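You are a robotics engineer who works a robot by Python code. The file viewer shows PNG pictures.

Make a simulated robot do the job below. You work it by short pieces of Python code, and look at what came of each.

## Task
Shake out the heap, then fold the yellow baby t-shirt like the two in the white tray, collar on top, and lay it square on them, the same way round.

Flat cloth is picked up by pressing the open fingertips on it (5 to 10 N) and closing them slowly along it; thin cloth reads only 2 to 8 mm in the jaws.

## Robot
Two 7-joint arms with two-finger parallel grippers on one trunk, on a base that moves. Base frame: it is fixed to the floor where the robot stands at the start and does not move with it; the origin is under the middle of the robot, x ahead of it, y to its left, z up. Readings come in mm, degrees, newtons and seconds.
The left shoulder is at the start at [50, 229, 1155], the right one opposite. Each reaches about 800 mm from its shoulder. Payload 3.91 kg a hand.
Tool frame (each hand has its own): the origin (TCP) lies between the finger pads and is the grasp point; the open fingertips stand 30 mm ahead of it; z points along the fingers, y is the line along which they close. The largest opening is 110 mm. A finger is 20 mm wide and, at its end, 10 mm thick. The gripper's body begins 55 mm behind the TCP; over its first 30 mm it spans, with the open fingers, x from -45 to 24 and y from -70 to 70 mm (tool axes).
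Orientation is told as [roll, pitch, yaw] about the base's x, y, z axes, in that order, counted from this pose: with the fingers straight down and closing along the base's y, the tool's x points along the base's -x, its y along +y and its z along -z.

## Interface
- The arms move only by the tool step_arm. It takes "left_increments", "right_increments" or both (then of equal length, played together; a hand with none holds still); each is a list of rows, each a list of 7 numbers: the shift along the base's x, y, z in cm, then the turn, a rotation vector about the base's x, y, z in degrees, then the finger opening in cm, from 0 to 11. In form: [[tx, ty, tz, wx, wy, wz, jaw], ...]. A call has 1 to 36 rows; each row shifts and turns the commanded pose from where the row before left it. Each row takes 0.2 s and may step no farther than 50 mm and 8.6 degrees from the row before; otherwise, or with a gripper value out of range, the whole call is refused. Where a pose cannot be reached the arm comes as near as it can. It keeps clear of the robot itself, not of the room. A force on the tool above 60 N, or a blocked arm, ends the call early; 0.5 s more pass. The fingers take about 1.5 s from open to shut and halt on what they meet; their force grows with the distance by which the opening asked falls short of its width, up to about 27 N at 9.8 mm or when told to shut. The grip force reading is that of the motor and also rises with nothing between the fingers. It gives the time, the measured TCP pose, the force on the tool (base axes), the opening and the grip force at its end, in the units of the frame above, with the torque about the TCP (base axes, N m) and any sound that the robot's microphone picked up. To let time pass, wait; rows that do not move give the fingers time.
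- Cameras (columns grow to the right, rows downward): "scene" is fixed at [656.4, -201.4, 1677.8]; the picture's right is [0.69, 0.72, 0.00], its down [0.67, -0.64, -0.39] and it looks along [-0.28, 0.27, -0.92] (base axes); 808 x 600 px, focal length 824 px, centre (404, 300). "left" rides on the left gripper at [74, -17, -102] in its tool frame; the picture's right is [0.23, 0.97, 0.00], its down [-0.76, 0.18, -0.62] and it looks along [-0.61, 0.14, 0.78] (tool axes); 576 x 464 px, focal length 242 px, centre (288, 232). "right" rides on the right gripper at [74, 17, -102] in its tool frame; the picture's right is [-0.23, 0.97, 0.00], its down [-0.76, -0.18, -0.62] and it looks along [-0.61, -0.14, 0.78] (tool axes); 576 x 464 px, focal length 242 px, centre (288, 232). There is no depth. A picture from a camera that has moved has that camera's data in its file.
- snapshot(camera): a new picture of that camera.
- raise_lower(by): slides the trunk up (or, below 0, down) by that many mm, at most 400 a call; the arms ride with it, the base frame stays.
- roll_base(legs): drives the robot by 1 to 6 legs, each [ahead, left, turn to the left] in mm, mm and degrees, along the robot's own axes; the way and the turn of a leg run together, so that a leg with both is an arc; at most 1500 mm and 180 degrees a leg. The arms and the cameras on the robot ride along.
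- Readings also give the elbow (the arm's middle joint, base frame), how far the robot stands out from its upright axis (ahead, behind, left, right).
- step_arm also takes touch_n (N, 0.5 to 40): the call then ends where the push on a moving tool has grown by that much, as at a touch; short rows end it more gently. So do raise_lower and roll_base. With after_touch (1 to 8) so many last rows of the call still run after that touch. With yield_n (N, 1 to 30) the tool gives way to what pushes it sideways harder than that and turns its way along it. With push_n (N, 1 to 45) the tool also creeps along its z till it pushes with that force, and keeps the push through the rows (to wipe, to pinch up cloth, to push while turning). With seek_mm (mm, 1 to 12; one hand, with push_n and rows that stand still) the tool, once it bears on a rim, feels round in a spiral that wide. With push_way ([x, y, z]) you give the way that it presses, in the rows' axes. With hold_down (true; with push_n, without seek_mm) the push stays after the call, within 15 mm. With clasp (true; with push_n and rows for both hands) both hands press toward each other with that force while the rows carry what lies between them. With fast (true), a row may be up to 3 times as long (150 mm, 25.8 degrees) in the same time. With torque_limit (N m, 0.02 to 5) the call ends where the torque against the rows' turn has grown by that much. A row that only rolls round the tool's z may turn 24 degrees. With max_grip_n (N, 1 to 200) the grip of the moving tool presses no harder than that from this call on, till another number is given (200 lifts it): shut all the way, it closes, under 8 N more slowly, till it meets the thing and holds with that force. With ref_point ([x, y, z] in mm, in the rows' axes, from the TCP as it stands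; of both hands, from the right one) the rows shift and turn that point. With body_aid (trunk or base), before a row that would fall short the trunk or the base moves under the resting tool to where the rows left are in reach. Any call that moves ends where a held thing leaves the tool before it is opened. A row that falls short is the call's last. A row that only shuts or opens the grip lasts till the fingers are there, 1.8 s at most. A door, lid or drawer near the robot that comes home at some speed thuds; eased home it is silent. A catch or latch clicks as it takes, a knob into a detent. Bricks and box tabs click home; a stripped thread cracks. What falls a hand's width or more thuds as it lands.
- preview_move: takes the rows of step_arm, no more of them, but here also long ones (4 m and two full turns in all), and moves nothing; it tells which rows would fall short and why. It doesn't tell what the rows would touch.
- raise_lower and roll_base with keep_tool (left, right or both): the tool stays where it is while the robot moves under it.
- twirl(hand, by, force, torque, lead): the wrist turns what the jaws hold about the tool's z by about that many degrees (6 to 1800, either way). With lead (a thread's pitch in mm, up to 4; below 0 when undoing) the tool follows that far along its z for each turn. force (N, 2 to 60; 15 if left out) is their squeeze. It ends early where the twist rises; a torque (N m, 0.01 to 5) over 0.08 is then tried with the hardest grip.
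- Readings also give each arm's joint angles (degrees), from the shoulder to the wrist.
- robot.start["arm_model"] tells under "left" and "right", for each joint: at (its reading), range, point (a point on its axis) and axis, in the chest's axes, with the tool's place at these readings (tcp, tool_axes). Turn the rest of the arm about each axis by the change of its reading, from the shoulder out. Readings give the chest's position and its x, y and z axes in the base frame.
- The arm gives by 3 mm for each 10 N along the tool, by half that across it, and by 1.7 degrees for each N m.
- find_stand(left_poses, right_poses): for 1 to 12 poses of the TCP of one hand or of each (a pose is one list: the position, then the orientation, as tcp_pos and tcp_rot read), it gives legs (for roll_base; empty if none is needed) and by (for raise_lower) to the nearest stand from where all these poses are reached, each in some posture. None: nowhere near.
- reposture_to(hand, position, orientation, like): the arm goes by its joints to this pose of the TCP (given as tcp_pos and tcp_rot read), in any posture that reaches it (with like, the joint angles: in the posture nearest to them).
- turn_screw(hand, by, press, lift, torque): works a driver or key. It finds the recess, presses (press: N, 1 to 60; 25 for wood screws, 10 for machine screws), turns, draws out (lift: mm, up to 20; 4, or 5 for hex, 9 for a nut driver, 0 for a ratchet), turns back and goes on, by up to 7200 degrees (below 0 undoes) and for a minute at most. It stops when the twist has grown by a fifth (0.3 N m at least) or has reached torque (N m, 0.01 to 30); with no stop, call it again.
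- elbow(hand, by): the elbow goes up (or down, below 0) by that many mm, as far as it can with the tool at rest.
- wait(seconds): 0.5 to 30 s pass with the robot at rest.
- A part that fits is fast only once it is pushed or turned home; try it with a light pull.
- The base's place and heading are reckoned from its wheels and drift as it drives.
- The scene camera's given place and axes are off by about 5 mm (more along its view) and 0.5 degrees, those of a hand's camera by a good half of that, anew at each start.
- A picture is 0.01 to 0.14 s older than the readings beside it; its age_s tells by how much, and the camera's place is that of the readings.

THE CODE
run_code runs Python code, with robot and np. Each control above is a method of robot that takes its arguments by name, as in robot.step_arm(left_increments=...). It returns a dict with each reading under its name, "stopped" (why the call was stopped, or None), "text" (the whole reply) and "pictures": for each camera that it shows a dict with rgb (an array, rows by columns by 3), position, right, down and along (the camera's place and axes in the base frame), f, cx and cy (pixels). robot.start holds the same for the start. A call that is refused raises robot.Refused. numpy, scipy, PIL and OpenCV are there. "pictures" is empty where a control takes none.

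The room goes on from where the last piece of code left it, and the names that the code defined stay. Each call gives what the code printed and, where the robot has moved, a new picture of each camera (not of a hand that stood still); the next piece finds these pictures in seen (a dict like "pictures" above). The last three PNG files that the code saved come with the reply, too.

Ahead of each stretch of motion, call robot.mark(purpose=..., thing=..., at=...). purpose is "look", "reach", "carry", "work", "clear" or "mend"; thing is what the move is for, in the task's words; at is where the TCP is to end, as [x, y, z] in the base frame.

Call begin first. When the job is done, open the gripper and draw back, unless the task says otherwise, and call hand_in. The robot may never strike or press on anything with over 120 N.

Request:
begin()

```text
The code runs in /workdir/runs/start0.
time_s: 0.0
left_tcp_pos: [404.1, 100.8, 1162.9]
left_tcp_rot: [0.0, 0.0, 0.0]
left_ft_force: [-0.3, -0.1, -0.1]
left_wrist_torque: [-0.04, -0.02, 0.01]
left_width: 110.0
left_grip_force: 0.0
left_joint angles: [114.9, 31.0, -84.5, 99.4, -65.4, 103.8, -107.5]
left_elbow: [300.4, 372.9, 1274.6]
right_tcp_pos: [374.9, -183.7, 1183.0]
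right_tcp_rot: [0.0, 0.1, -0.1]
right_ft_force: [-0.1, 0.3, -0.1]
right_wrist_torque: [0.02, 0.03, 0.04]
right_width: 109.9
right_grip_force: 0.1
right_joint angles: [108.9, 44.2, -71.1, 107.6, -65.3, 115.2, -108.7]
right_elbow: [270.7, -433.3, 1235.6]
trunk travel left (down, up): [-375.0, 128.0]
robot x, y, heading: [-0.1, -1.1, -0.3]
stands out: [449.0, 295.0, 432.0, 499.0]
chest position: [0.2, 0.3, 1155.0]
chest axes: [[1.0, 0.0, 0.0], [0.0, 1.0, 0.0], [0.0, 0.0, 1.0]]
at 0 s; pictures: scene, right, left
```

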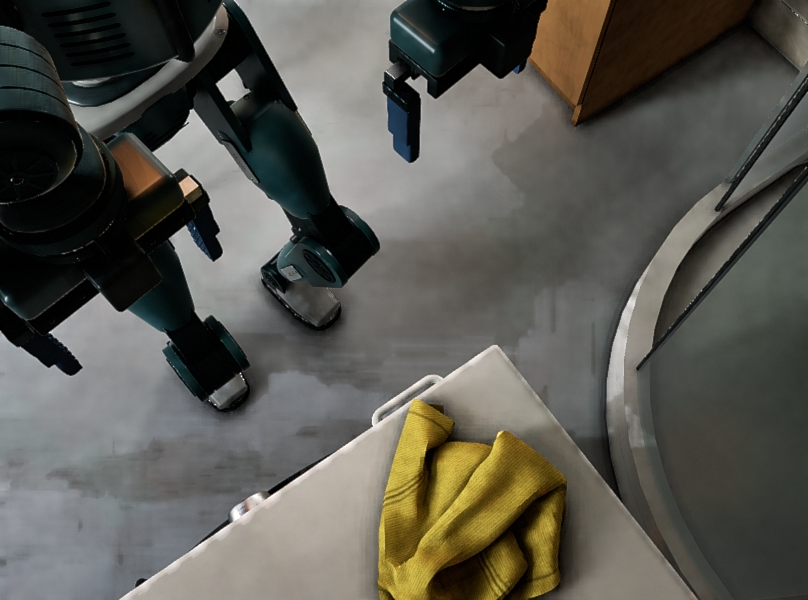

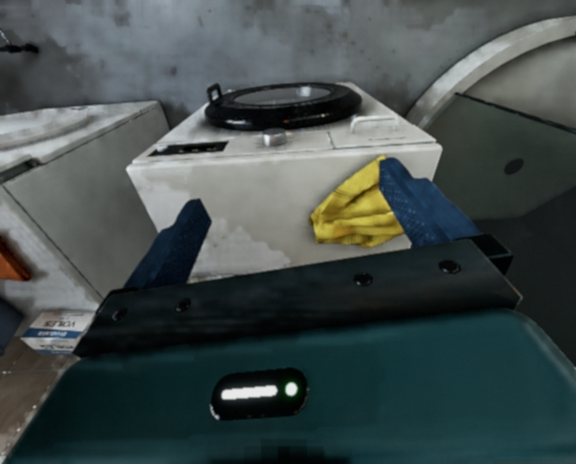

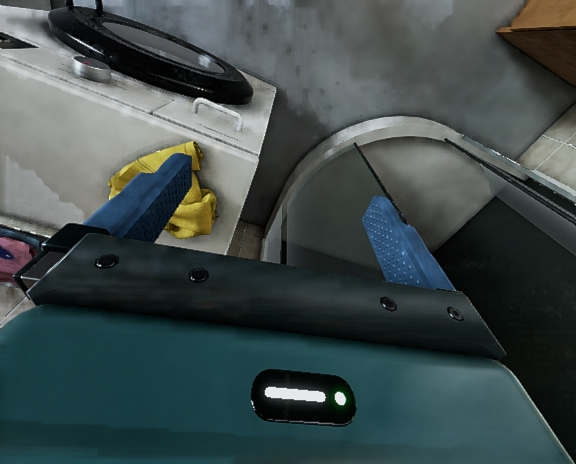

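```python
import numpy as np, cv2
from PIL import Image
S=robot.start
print(S.keys())
for k,p in S['pictures'].items():
    print(k,{a:(np.round(b,3).tolist() if a!='rgb' else b.shape) for a,b in p.items()})
    Image.fromarray(p['rgb']).resize((p['rgb'].shape[1]*2,p['rgb'].shape[0]*2),Image.LANCZOS).save(f'{k}0.png')
print(S['arm_model'])
print(S['text'])
```

```text
dict_keys(['stopped', 'text', 'time_s', 'left_tcp_pos', 'left_tcp_rot', 'left_ft_force', 'left_wrist_torque', 'left_width', 'left_grip_force', 'left_joint angles', 'left_elbow', 'right_tcp_pos', 'right_tcp_rot', 'right_ft_force', 'right_wrist_torque', 'right_width', 'right_grip_force', 'right_joint angles', 'right_elbow', 'trunk travel left (down, up)', 'robot x, y, heading', 'stands out', 'chest position', 'chest axes', 'pictures', 'arm_model'])
scene {'position': [656.4, -201.4, 1677.8], 'right': [0.692, 0.722, 0.0], 'down': [0.666, -0.638, -0.386], 'along': [-0.278, 0.267, -0.923], 'f': 824.2, 'cx': 404.0, 'cy': 300.0, 'age_s': 0.077, 'rgb': (600, 808, 3)}
right {'position': [299.7, -166.9, 1286.5], 'right': [0.227, 0.974, -0.0], 'down': [0.762, -0.177, 0.623], 'along': [0.607, -0.142, -0.782], 'f': 242.1, 'cx': 288.0, 'cy': 232.0, 'age_s': 0.089, 'rgb': (464, 576, 3)}
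left {'position': [331.0, 83.6, 1266.3], 'right': [-0.229, 0.974, -0.0], 'down': [0.762, 0.179, 0.623], 'along': [0.606, 0.142, -0.782], 'f': 242.1, 'cx': 288.0, 'cy': 232.0, 'age_s': 0.092, 'rgb': (464, 576, 3)}
{'left': {'at': [114.88, 31.02, -84.52, 99.36, -65.37, 103.84, -107.48], 'range': [[-66.0, 170.0], [-23.0, 147.0], [-147.0, 147.0], [2.0, 144.0], [-164.0, 164.0], [-115.0, 115.0], [-172.0, 172.0]], 'point': [[50.0, 164.6, 0.0], [50.0, 229.0, 0.0], [122.3, 276.9, 33.5], [299.5, 371.7, 117.8], [344.4, 290.3, 149.0], [404.2, 101.5, 197.9], [404.2, 101.4, 142.9]], 'axis': [[0.0, -1.0, 0.0], [-0.4208, 0.0, 0.9072], [-0.7774, -0.5154, -0.3606], [0.4635, -0.0819, -0.8823], [-0.2931, 0.9255, -0.2399], [0.9533, 0.302, 0.0004], [-0.0006, 0.0005, 1.0]], 'slides': [False, False, False, False, False, False, False], 'tcp': [404.3, 101.4, 7.9], 'tool_axes': [[-1.0, -0.0017, -0.0006], [-0.0017, 1.0, -0.0005], [0.0006, -0.0005, -1.0]]}, 'right': {'at': [108.92, 44.23, -71.12, 107.56, -65.29, 115.16, -108.75], 'range': [[-66.0, 170.0], [-23.0, 147.0], [-147.0, 147.0], [2.0, 144.0], [-164.0, 164.0], [-115.0, 115.0], [-172.0, 172.0]], 'point': [[50.0, -164.6, 0.0], [50.0, -229.0, 0.0], [113.0, -293.9, 21.6], [270.5, -431.7, 82.4], [314.5, -358.6, 130.9], [373.8, -183.8, 217.7], [373.8, -183.8, 162.7]], 'axis': [[0.0, -1.0, 0.0], [0.3242, 0.0, -0.946], [0.6779, -0.6975, 0.2323], [-0.5203, -0.2319, 0.8219], [0.2907, 0.8569, 0.4258], [-0.947, 0.3214, -0.0002], [0.0004, 0.0006, -1.0]], 'slides': [False, False, False, False, False, False, False], 'tcp': [373.9, -183.7, 27.7], 'tool_axes': [[-1.0, 0.0, -0.0004], [0.0, 1.0, 0.0006], [0.0004, 0.0006, -1.0]]}}
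time_s: 0.0
left_tcp_pos: [404.1, 100.8, 1162.9]
left_tcp_rot: [0.0, 0.0, 0.0]
left_ft_force: [-0.3, -0.1, -0.1]
left_wrist_torque: [-0.04, -0.02, 0.01]
left_width: 110.0
left_grip_force: 0.0
left_joint angles: [114.9, 31.0, -84.5, 99.4, -65.4, 103.8, -107.5]
left_elbow: [300.4, 372.9, 1274.6]
right_tcp_pos: [374.9, -183.7, 1183.0]
right_tcp_rot: [0.0, 0.1, -0.1]
right_ft_force: [-0.1, 0.3, -0.1]
right_wrist_torque: [0.02, 0.03, 0.04]
right_width: 109.9
right_grip_force: 0.1
right_joint angles: [108.9, 44.2, -71.1, 107.6, -65.3, 115.2, -108.7]
right_elbow: [270.7, -433.3, 1235.6]
trunk travel left (down, up): [-375.0, 128.0]
robot x, y, heading: [-0.1, -1.1, -0.3]
stands out: [449.0, 295.0, 432.0, 499.0]
chest position: [0.2, 0.3, 1155.0]
chest axes: [[1.0, 0.0, 0.0], [0.0, 1.0, 0.0], [0.0, 0.0, 1.0]]
at 0 s; pictures: scene0.png, right0.png, left0.png
```

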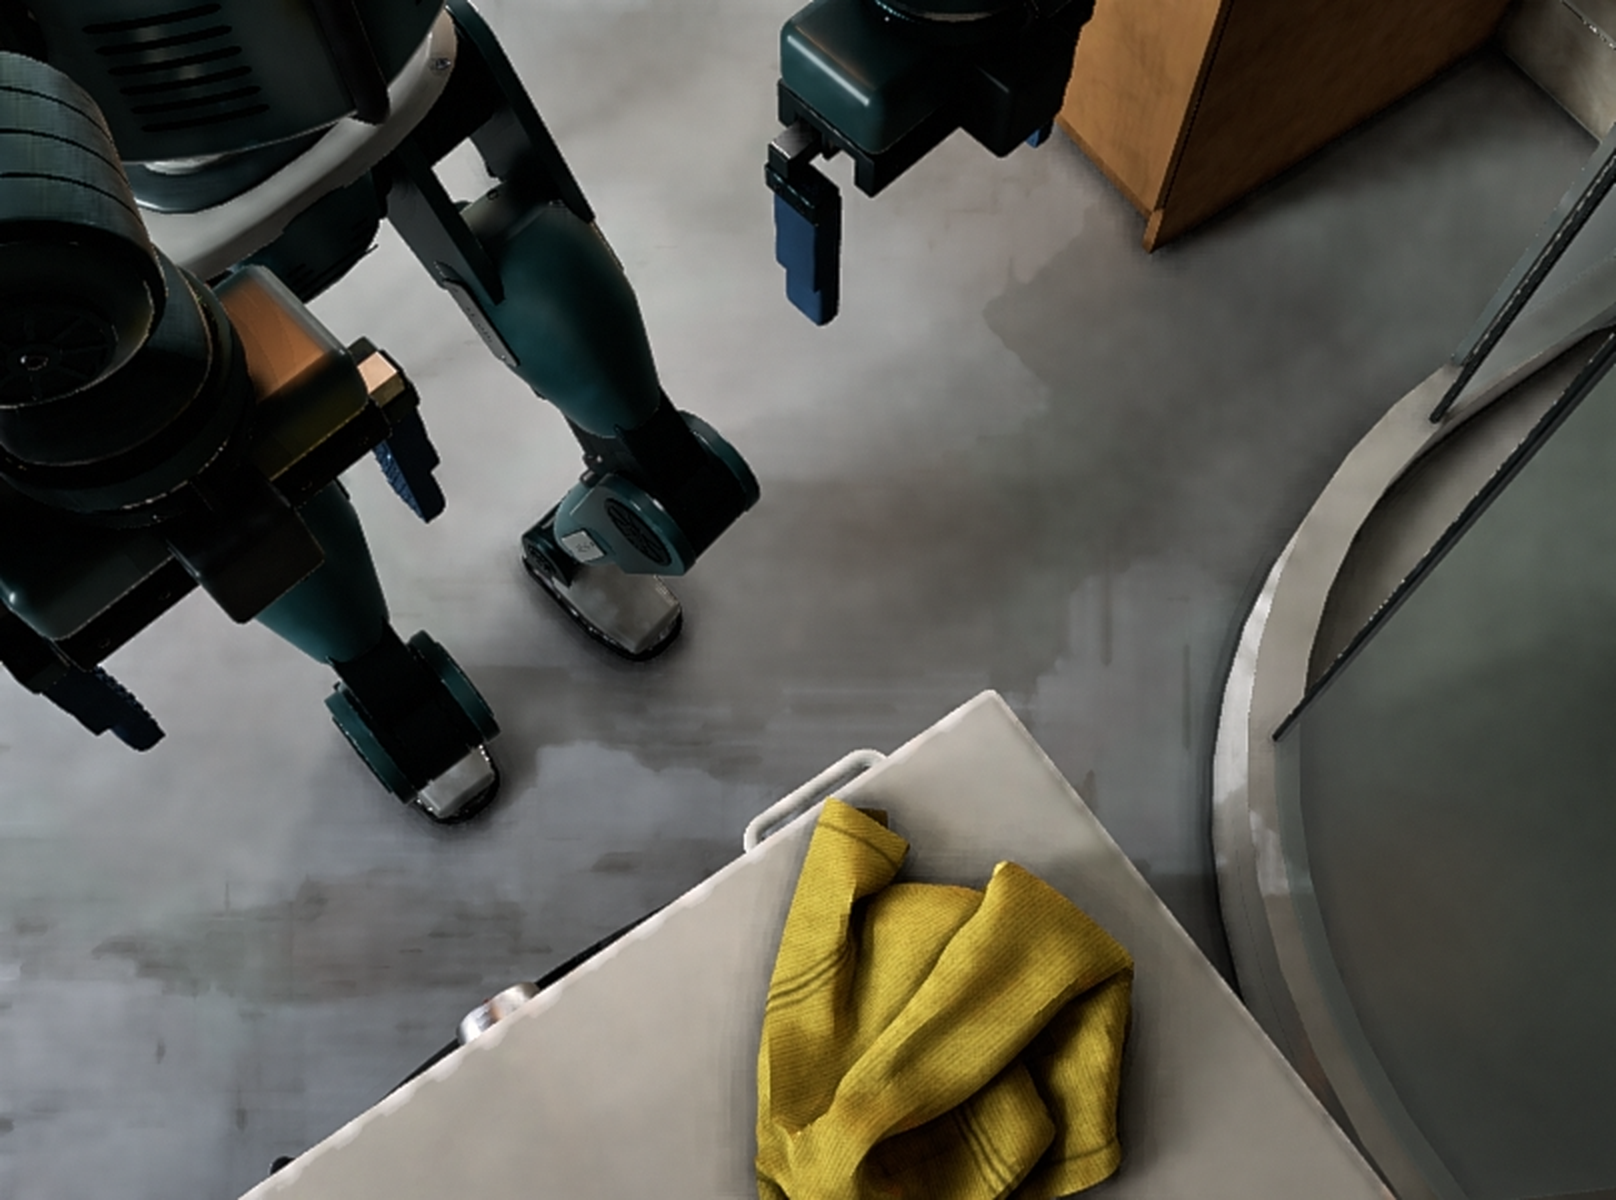

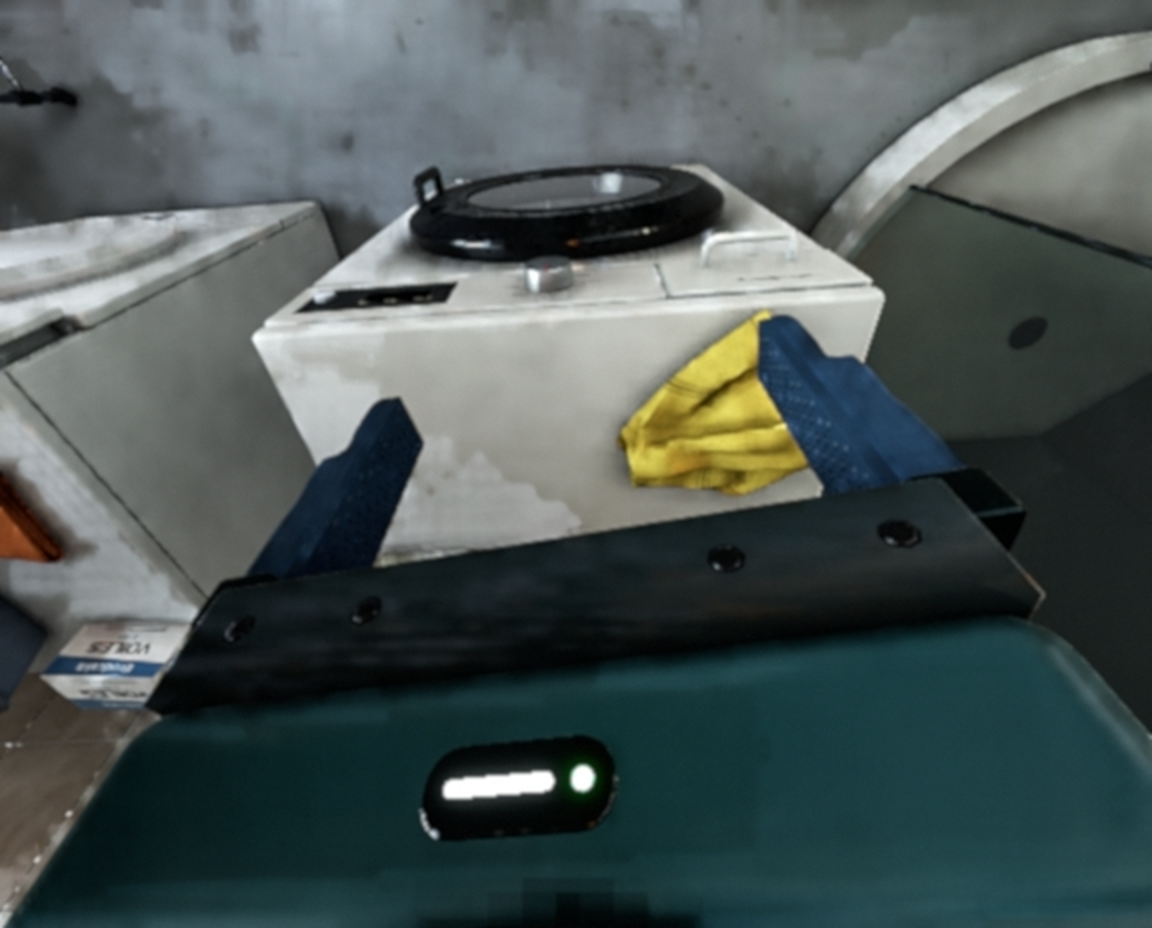

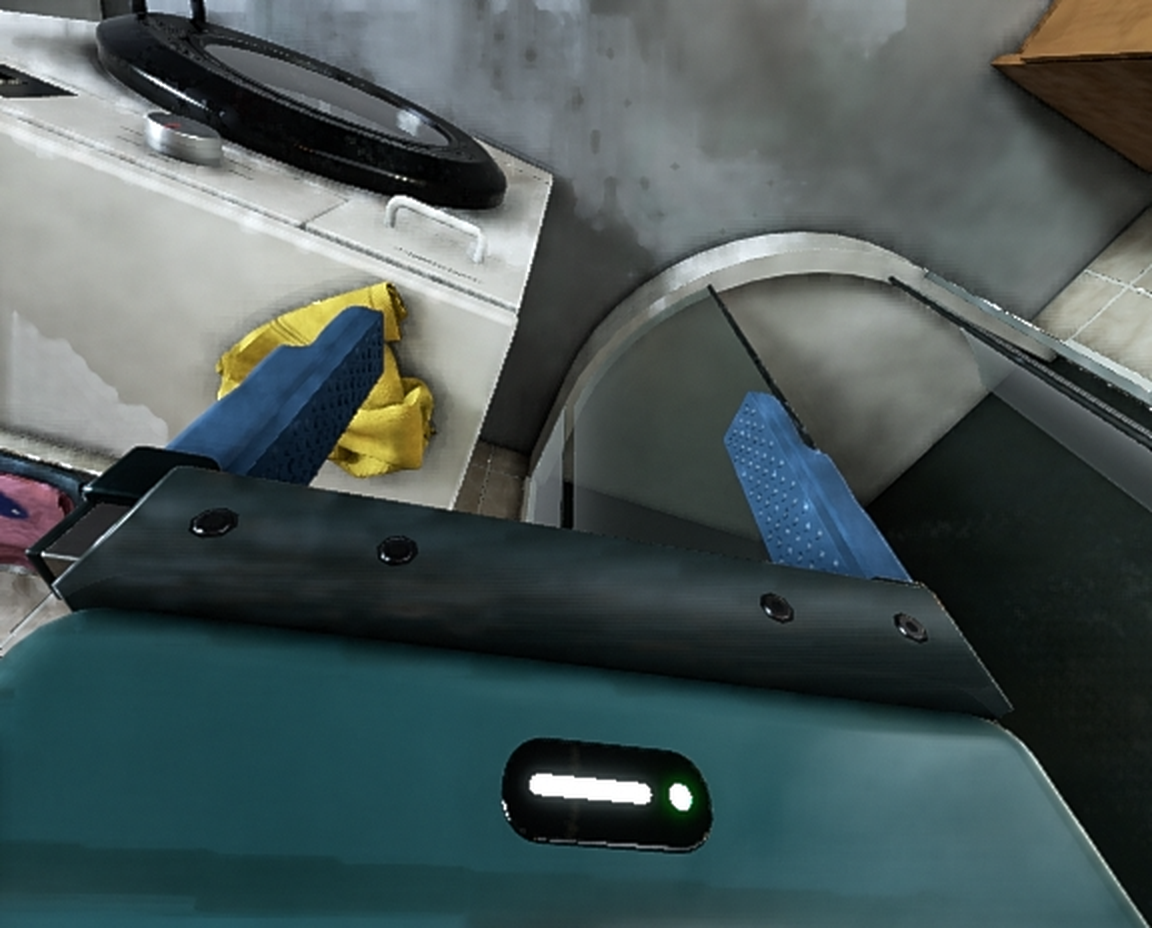

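```python
def ray(p,u,v):
    d=np.array(p['along'])+np.array(p['right'])*(u-p['cx'])/p['f']+np.array(p['down'])*(v-p['cy'])/p['f']
    return np.array(p['position'],float),d/np.linalg.norm(d)
def tri(obs):
    A=np.zeros((3,3));b=np.zeros(3)
    for p,u,v in obs:
        o,d=ray(p,u,v);M=np.eye(3)-np.outer(d,d);A+=M;b+=M@o
    X=np.linalg.solve(A,b)
    return X,[round(float(np.linalg.norm(np.cross(X-ray(p,u,v)[0],ray(p,u,v)[1]))),1) for p,u,v in obs]
def onz(p,u,v,z):
    o,d=ray(p,u,v);return o+d*(z-o[2])/d[2]
def proj(p,X):
    X=np.asarray(X,float)-np.array(p['position'])
    z=X@np.array(p['along'])
    return np.stack([p['cx']+p['f']*(X@np.array(p['right']))/z,p['cy']+p['f']*(X@np.array(p['down']))/z],-1)
P0=S['pictures']
X,e=tri([(P0['scene'],497,345),(P0['right'],442,147),(P0['left'],259,160)]);print(X,e)
z=X[2]
print('fr',onz(P0['right'],126,168,z))
print('edge',onz(P0['scene'],120,599,z),onz(P0['scene'],697,599,z))
print('left side',onz(P0['left'],226,254,z),'back',onz(P0['left'],0,217,z),onz(P0['left'],45,232,z),onz(P0['right'],190,280,z))
print('pink',onz(P0['left'],10,260,z))
def ortho(p,z,x0,x1,y0,y1,s=1.5):
    # top view: image up = +x, image left = +y
    xs=np.arange(x1,x0,-1/s);ys=np.arange(y1,y0,-1/s)
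    XX,YY=np.meshgrid(xs,ys,indexing='ij')
    W=np.stack([XX,YY,np.full_like(XX,z)],-1)
    uv=proj(p,W).astype(np.float32)
    dep=(W-np.array(p['position']))@np.array(p['along'])
    uv[dep<=1]=-1000
    im=cv2.remap(p['rgb'],uv[...,0],uv[...,1],cv2.INTER_CUBIC)
    return np.ascontiguousarray(im)
def grid(im,x0,x1,y0,y1,s,step=50):
    im=im.copy();ov=im.copy()
    for x in range(int(np.ceil(x0/step))*step,int(x1)+1,step):
        r=int(round((x1-x)*s));cv2.line(ov,(0,r),(im.shape[1],r),(0,255,255),1)
    for y in range(int(np.ceil(y0/step))*step,int(y1)+1,step):
        c=int(round((y1-y)*s));cv2.line(ov,(c,0),(c,im.shape[0]),(0,255,255),1)
    im=cv2.addWeighted(im,0.75,ov,0.25,0)
    for x in range(int(np.ceil(x0/step))*step,int(x1)+1,step):
        r=int(round((x1-x)*s));cv2.putText(im,str(x),(2,r-2),0,0.42,(255,0,0),1)
    for y in range(int(np.ceil(y0/step))*step,int(y1)+1,step):
        c=int(round((y1-y)*s));cv2.putText(im,str(y),(c+2,12),0,0.42,(255,0,0),1)
    return im
def top(p,z,box,s,name,step=50):
    im=grid(ortho(p,z,*box,s),*box,s,step);Image.fromarray(im).save(name);return im
box=(300,1300,-900,300)
for k in P0: top(P0[k],z,box,0.9,f'o_{k}.png',100)
```

```text
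[511.2408753   72.64574346 844.48855293] [2.5, 2.2, 2.8]
fr [ 418.18365902 -515.42653135  844.48855293]
edge [ 440.7647021  -369.05579974  844.48855293] [820.47825214  27.45826307 844.48855293]
left side [757.54090339  30.82250598 844.48855293] back [ 758.12911433 -444.13885153  844.48855293] [ 781.68601346 -366.58370067  844.48855293] [ 746.88869348 -550.14387163  844.48855293]
pink [ 899.35623808 -483.51441311  844.48855293]
at 0 s; pictures: o_scene.png, o_right.png, o_left.png
```

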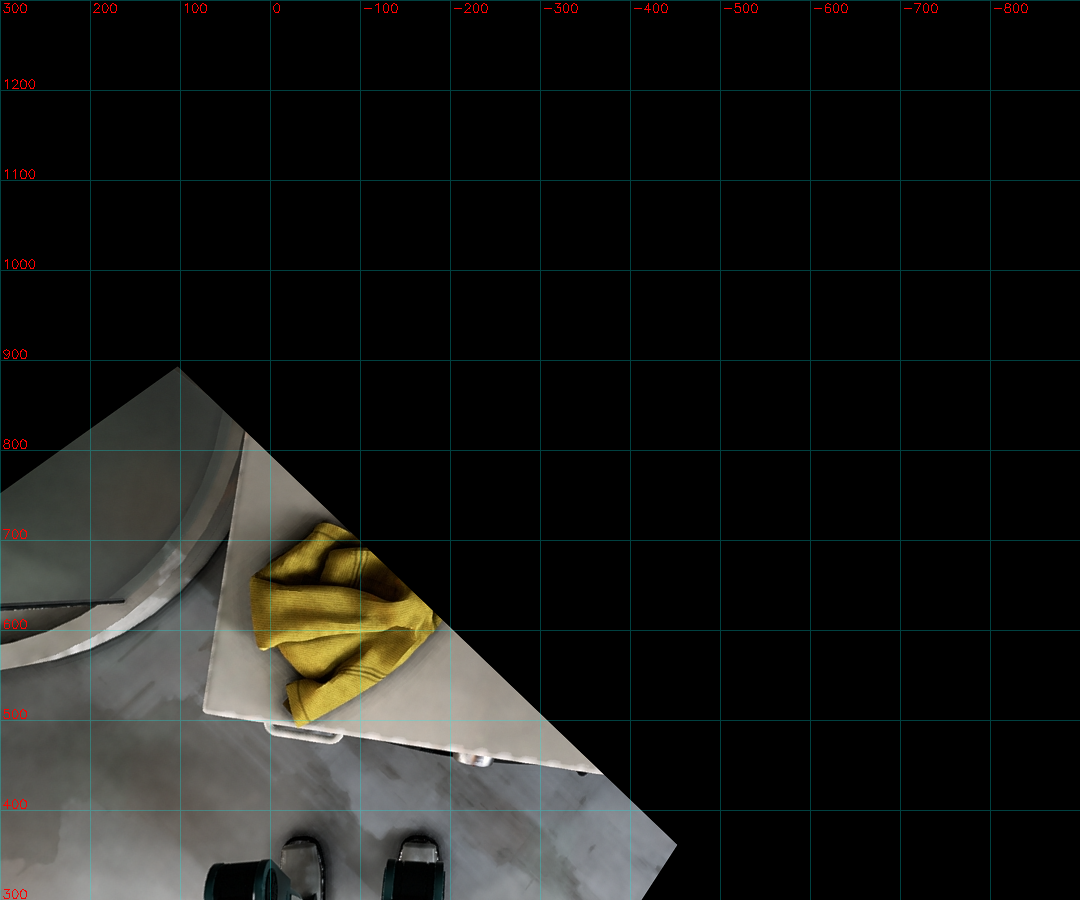

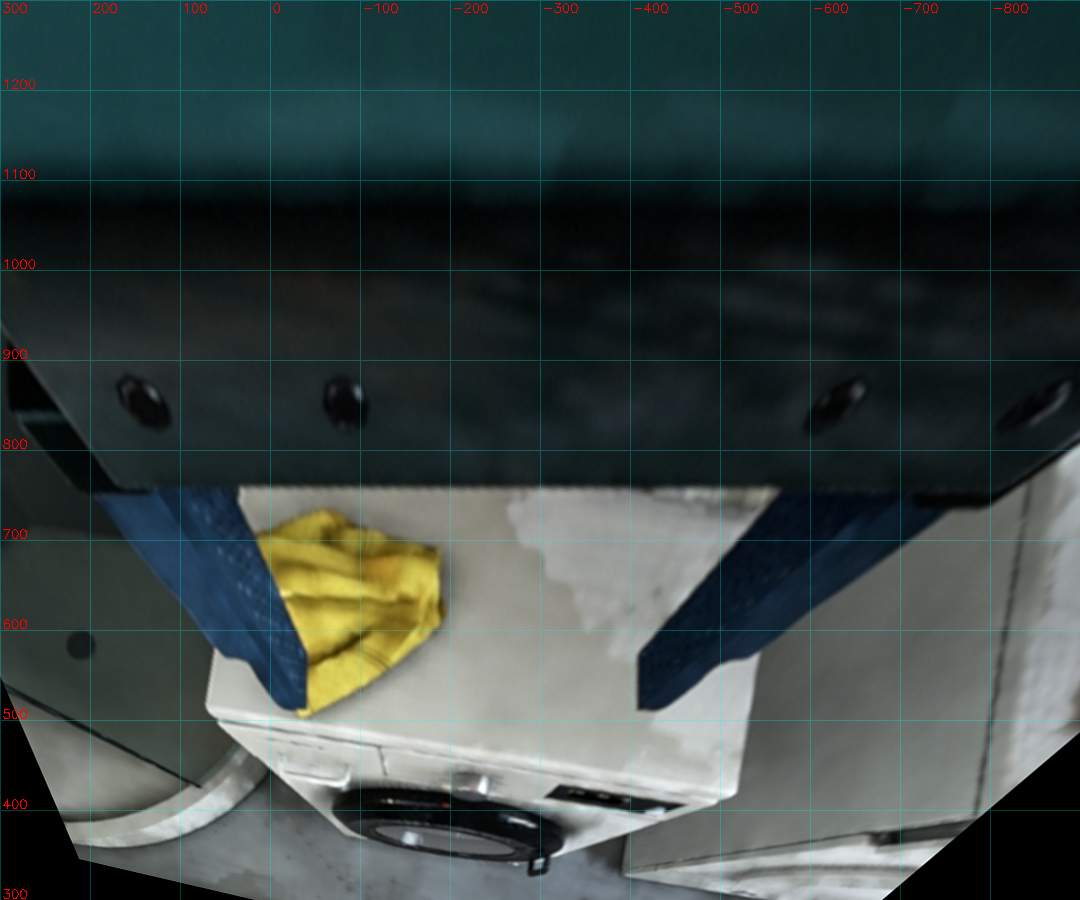

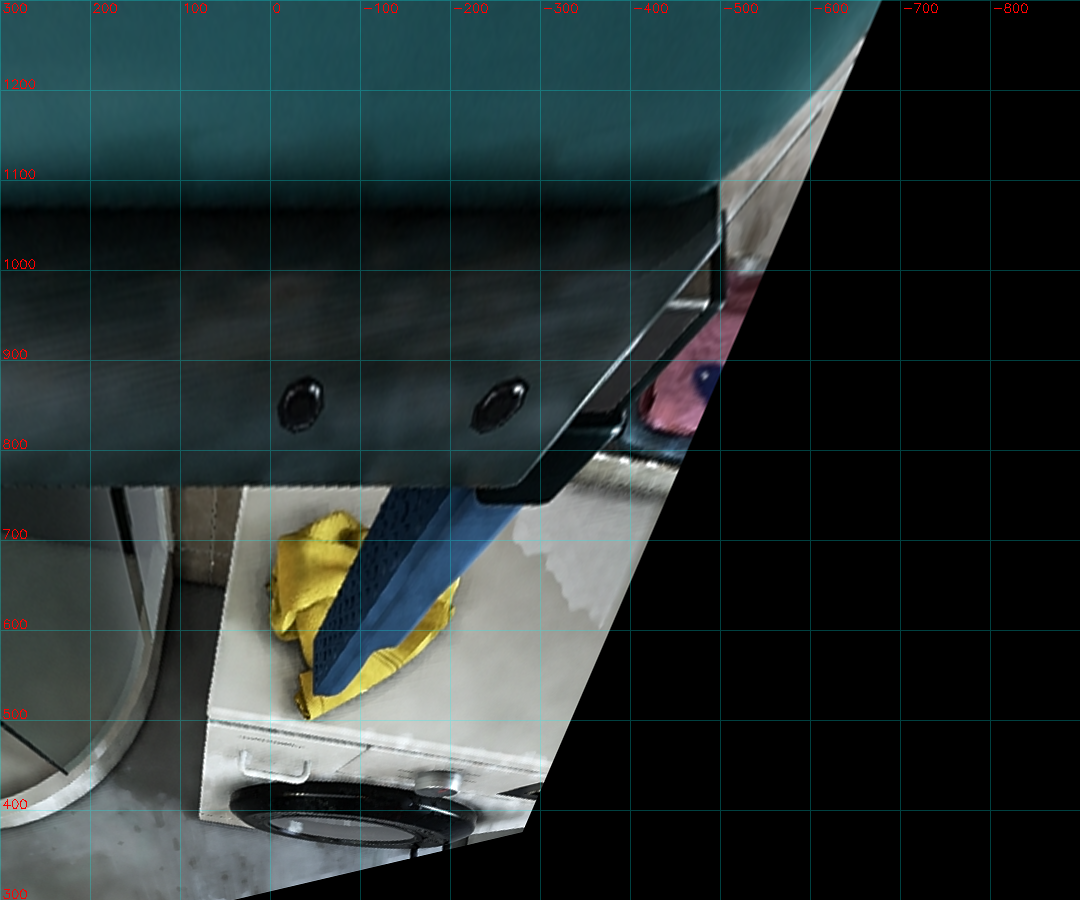

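```python
def avg(cam,n=4):
    ps=[robot.snapshot(camera=cam)['pictures'][cam] for _ in range(n)]
    p=dict(ps[-1]);p['rgb']=np.mean([q['rgb'].astype(float) for q in ps],0).round().astype(np.uint8);return p
def crop(p,box,k,name,gamma=1.0,rot=False):
    im=p['rgb'][box[1]:box[3],box[0]:box[2]]
    im=cv2.resize(im,None,fx=k,fy=k,interpolation=cv2.INTER_CUBIC)
    im=(255*(im/255.)**gamma).astype(np.uint8)
    if rot: im=im[::-1,::-1]
    Image.fromarray(np.ascontiguousarray(im)).save(name)
ps=avg('scene');pl=avg('left');pr=avg('right')
crop(ps,(360,380,590,600),5,'a.png',0.75)
crop(pl,(90,125,240,250),7,'b.png',1.0)
crop(pr,(295,140,420,260),7,'c.png',1.0)
print('toes',onz(ps,328,328,10),onz(ps,232,410,10))
for z in (400,450,500,550): print('knee',z,onz(ps,345,283,z),onz(ps,210,395,z))
print(tri([(P0['scene'],240,503),(P0['right'],274,131),(P0['left'],92,62)]))
```

```text
toes [ 86.91891371 116.41416616  10.        ] [  84.93511342 -148.82244727   10.        ]
knee 400 [179.14942209 117.18115764 400.        ] [ 174.97635548 -170.94883197  400.        ]
knee 450 [197.82411993 104.71515523 450.        ] [ 193.81434439 -172.1403787   450.        ]
knee 500 [216.49881777  92.24915282 500.        ] [ 212.65233329 -173.33192542  500.        ]
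knee 550 [235.1735156   79.78315041 550.        ] [ 231.4903222  -174.52347214  550.        ]
(array([ 434.29992932, -229.32784005,  774.00526601]), [3.0, 1.9, 1.2])
at 0 s; pictures: a.png, b.png, c.png
```

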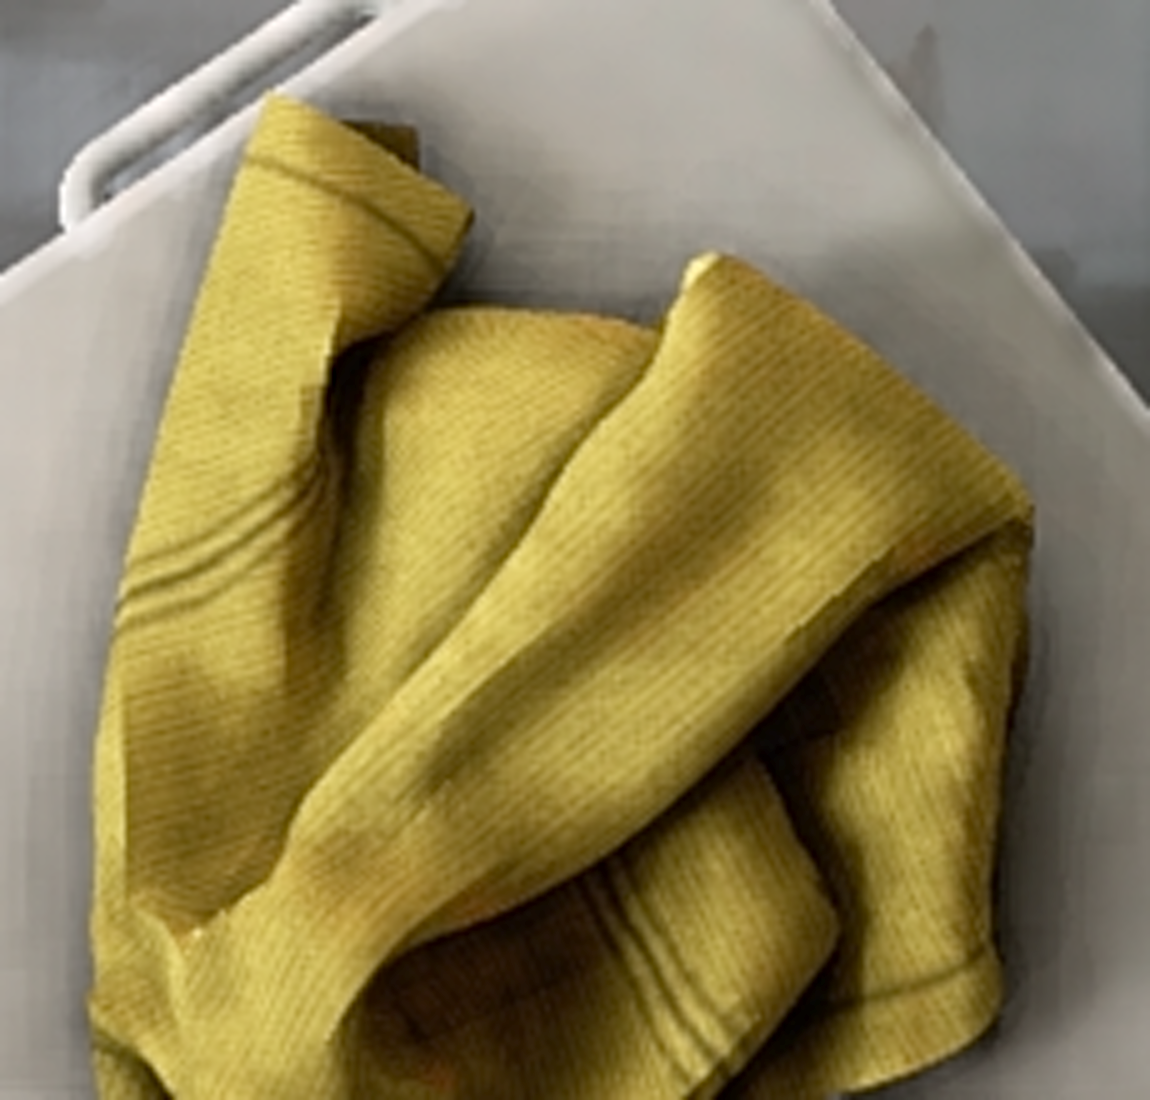

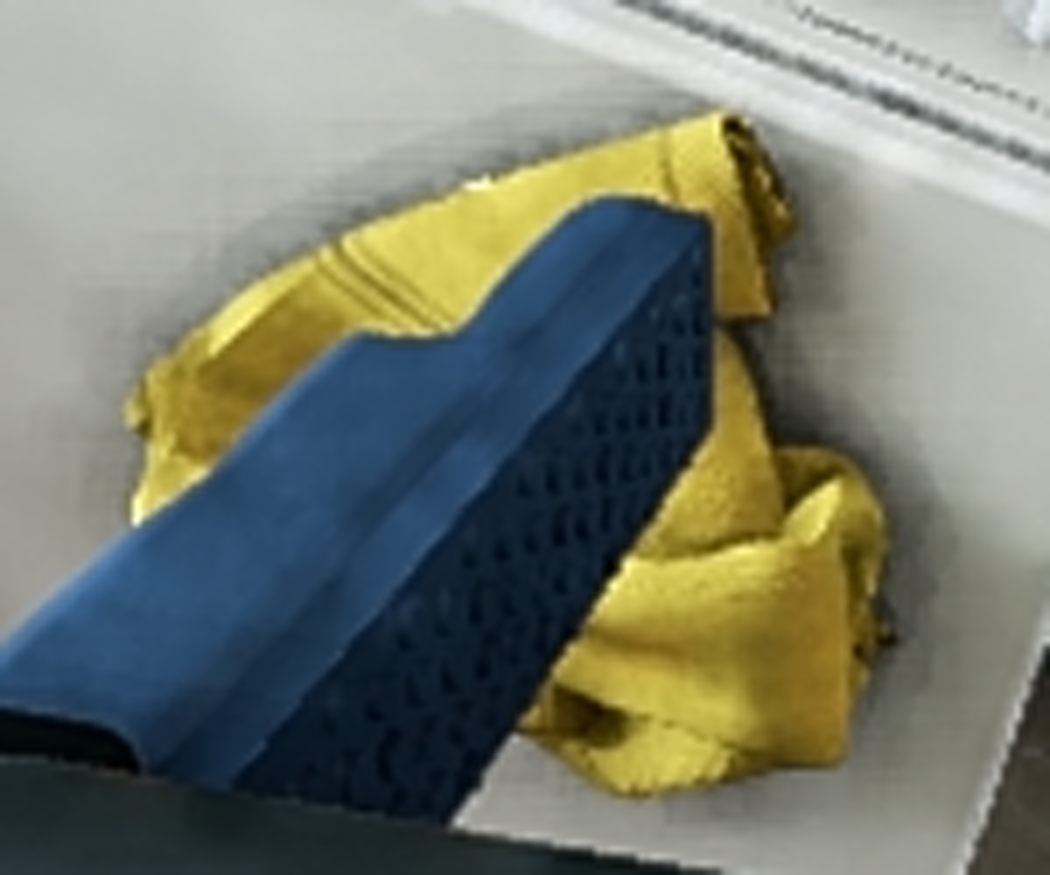

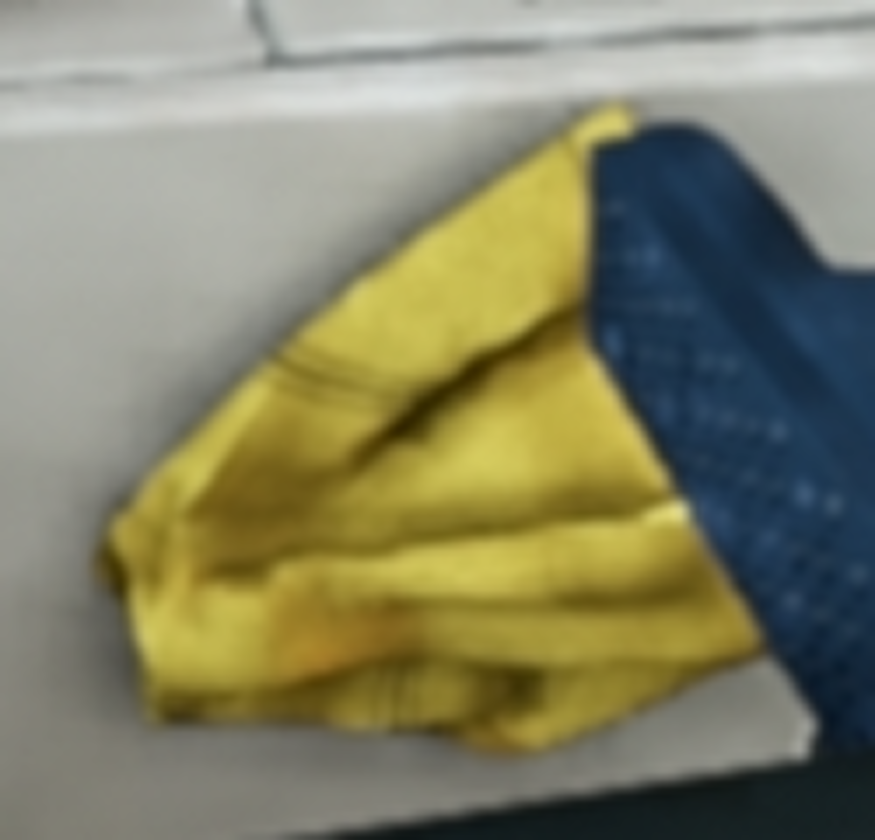

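```python
print('glass foot',tri([(ps,638,369),(pl,355,143),(pr,456,93)]))
print('glass foot2',tri([(ps,717,209),(pl,445,140)]))
zg=tri([(ps,638,369),(pl,355,143),(pr,456,93)])[0][2]
for uv in [(637,420),(655,480),(690,550),(725,599)]: print('glass arc',onz(ps,*uv,zg))
for uv in [(608,400),(615,480),(640,280),(720,185)]: print('tray arc',onz(ps,*uv,0))
print('dryer foot',onz(pr,158,101,0),onz(pr,170,128,0))
for z in (820,850,880): print('dryer top',z,onz(pr,2,185,z),onz(pr,100,300,z))
print('washer foot',onz(pl,276,88,0),onz(pr,350,82,0))
print('door handle',tri([(ps,140,580),(pr,213,85)]))
box=(0,1300,-900,900)
top(pl,0,box,0.55,'a.png',100);top(pr,0,box,0.55,'b.png',100);top(ps,0,box,0.55,'c.png',100)
```

```text
glass foot (array([616.09273768, 455.5674415 , 174.93471186]), [1.5, 1.8, 3.2])
glass foot2 (array([506.78664531, 821.19229445, 203.07213793]), [1.4, 1.4])
glass arc [678.10893712 378.73408347 174.93471186]
glass arc [772.45675805 316.76173534 174.93471186]
glass arc [893.0735473  266.42276053 174.93471186]
glass arc [985.54436554 246.0445286  174.93471186]
tray arc [610.77011842 435.33578882   0.        ]
tray arc [730.03644996 318.67215624   0.        ]
tray arc [479.0589833  696.66424387   0.        ]
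tray arc [ 4.51294792e+02  1.01998625e+03 -2.27373675e-13]
dryer foot [ 383.50843992 -820.6137513     0.        ] [ 506.96296755 -828.92600172    0.        ]
dryer top 820 [ 398.44490392 -816.85380449  820.        ] [ 795.35642266 -895.36585714  820.        ]
dryer top 850 [ 392.09474933 -775.05613218  850.        ] [ 763.48141156 -848.51917822  850.        ]
dryer top 880 [ 385.74459474 -733.25845986  880.        ] [ 731.60640045 -801.67249931  880.        ]
washer foot [511.67799673  69.71547157   0.        ] [512.21203543  72.78324923   0.        ]
door handle (array([ 349.28809499, -402.17811469,  488.14632142]), [4.4, 4.4])
at 0 s; pictures: a.png, b.png, c.png
```

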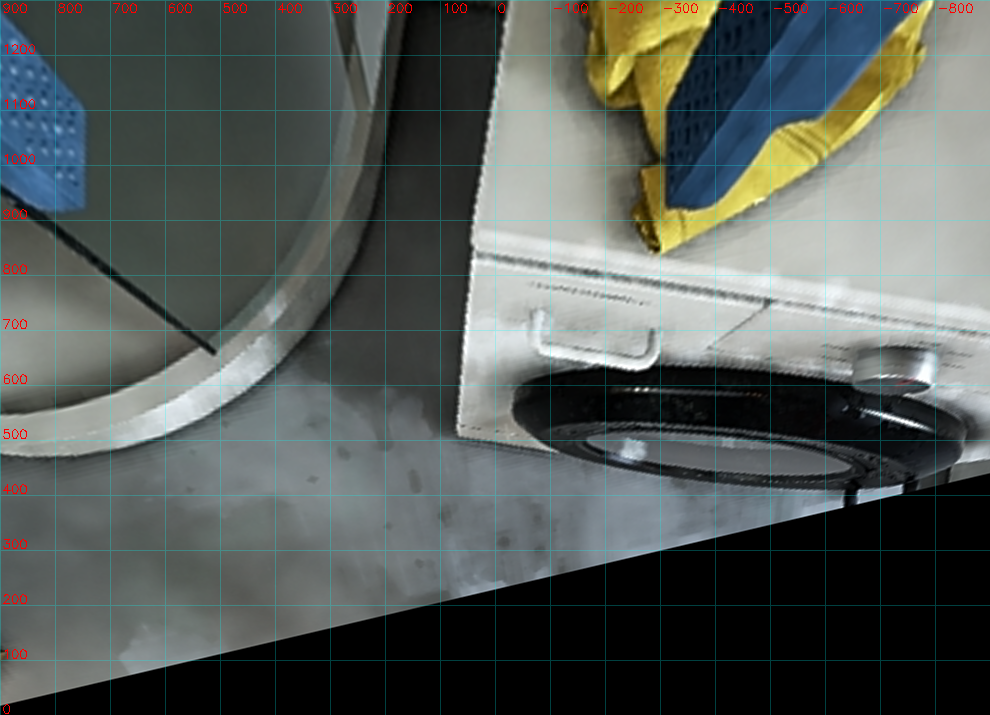

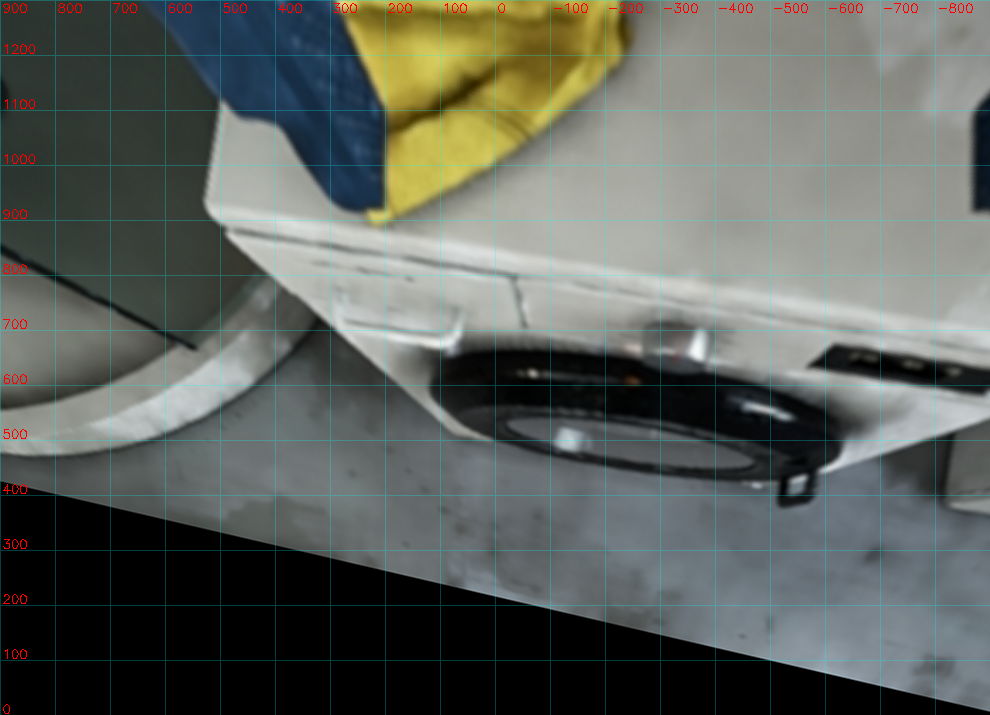

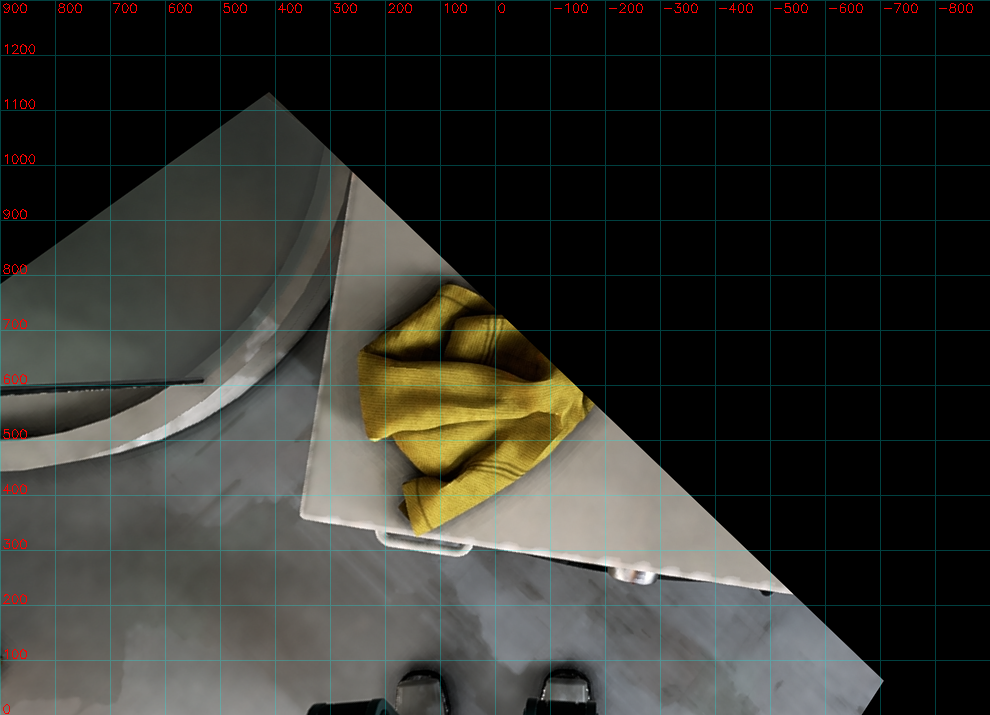

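```python
from scipy.spatial.transform import Rotation as Rot, Slerp
def show(r):
    for k in r:
        if k not in('text','pictures','arm_model'): print(k,r[k])
robot.mark(purpose="reach",thing="yellow baby t-shirt",at=[544,-131,1163])
r=robot.roll_base(legs=[[142,-155,-8.7]]);show(r);last=r
```

```text
stopped None
time_s 2.1
left_tcp_pos [541.9, -128.0, 1163.1]
left_tcp_rot [0.0, -0.1, -8.8]
left_ft_force [1.0, 0.0, 0.3]
left_wrist_torque [-0.01, 0.01, 0.02]
left_width 110.0
left_grip_force 0.0
left_joint angles [114.9, 31.0, -84.5, 99.3, -65.4, 103.9, -107.5]
left_elbow [479.8, 154.8, 1274.0]
right_tcp_pos [467.8, -403.6, 1183.1]
right_tcp_rot [0.0, 0.0, -8.9]
right_ft_force [0.0, 0.4, 0.5]
right_wrist_torque [0.05, 0.0, -0.02]
right_width 109.9
right_grip_force 0.1
right_joint angles [108.9, 44.2, -71.1, 107.6, -65.3, 115.2, -108.8]
right_elbow [327.9, -633.0, 1236.6]
trunk travel left (down, up) [-375.0, 128.0]
robot x, y, heading [124.2, -163.1, -8.7]
stands out [449.0, 295.0, 433.0, 499.0]
chest position [127.3, -165.1, 1155.0]
chest axes [[0.9881, -0.154, 0.0002], [0.154, 0.9881, -0.0005], [-0.0001, 0.0005, 1.0]]
at 2 s; pictures: scene, right, left
```

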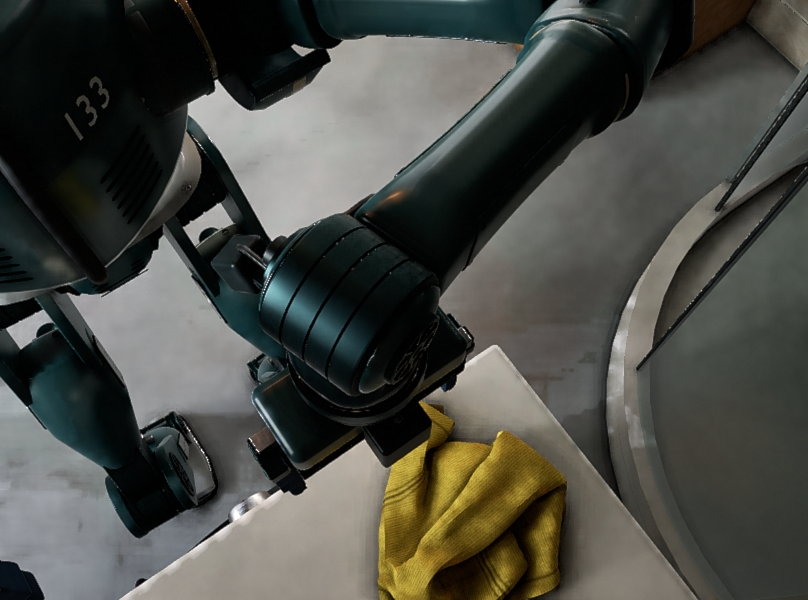

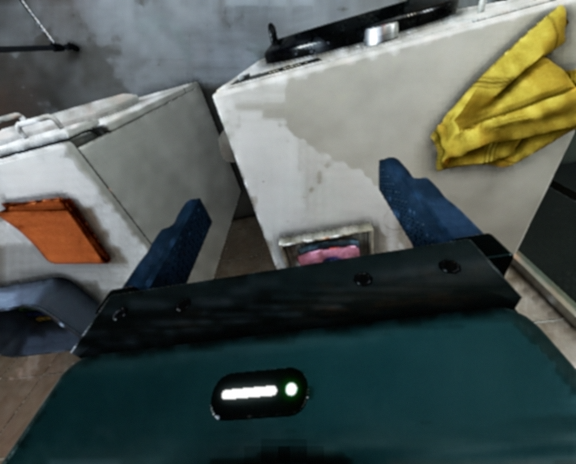

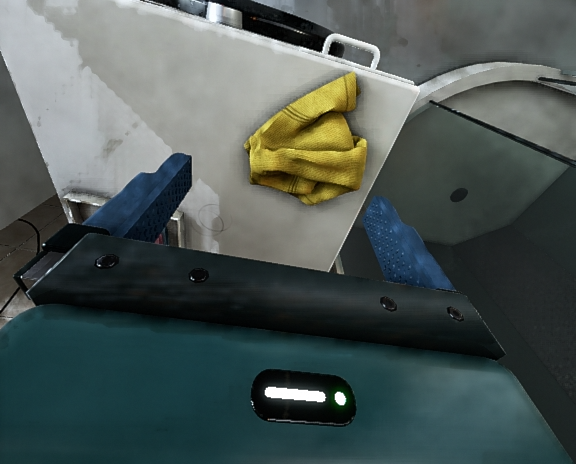

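```python
TH=np.radians(-9.0);O=np.array([511.,73.,0.])
RW=Rot.from_euler('z',TH).as_matrix()
def W2B(w): return np.asarray(w,float)@RW.T+O
def B2W(b): return (np.asarray(b,float)-O)@RW
def camW(p):
    q=dict(p);q['position']=B2W(p['position'])
    for k in('right','down','along'): q[k]=np.array(p[k])@RW
    return q
pl1=camW(avg('left'));pr1=camW(avg('right'));ps1=camW(avg('scene'));ps0=camW(ps)
ZT=846
box=(-60,650,-660,60)
top(pl1,ZT,box,1.4,'a.png');top(pr1,ZT,box,1.4,'b.png')
crop(pl1,(230,55,390,220),6,'c.png',0.9,rot=True)
print(tri([(ps1,497,345),(pl1,420,87)]), tri([(pr1,213,96),(camW(P0['right']),126,168)]))
```

```text
(array([ -2.14145585,   5.53322834, 828.00540682]), [2.0, 2.0]) (array([ 3.22384386e-01, -5.93823738e+02,  8.46341483e+02]), [0.8, 0.8])
at 2 s; pictures: a.png, b.png, c.png
```

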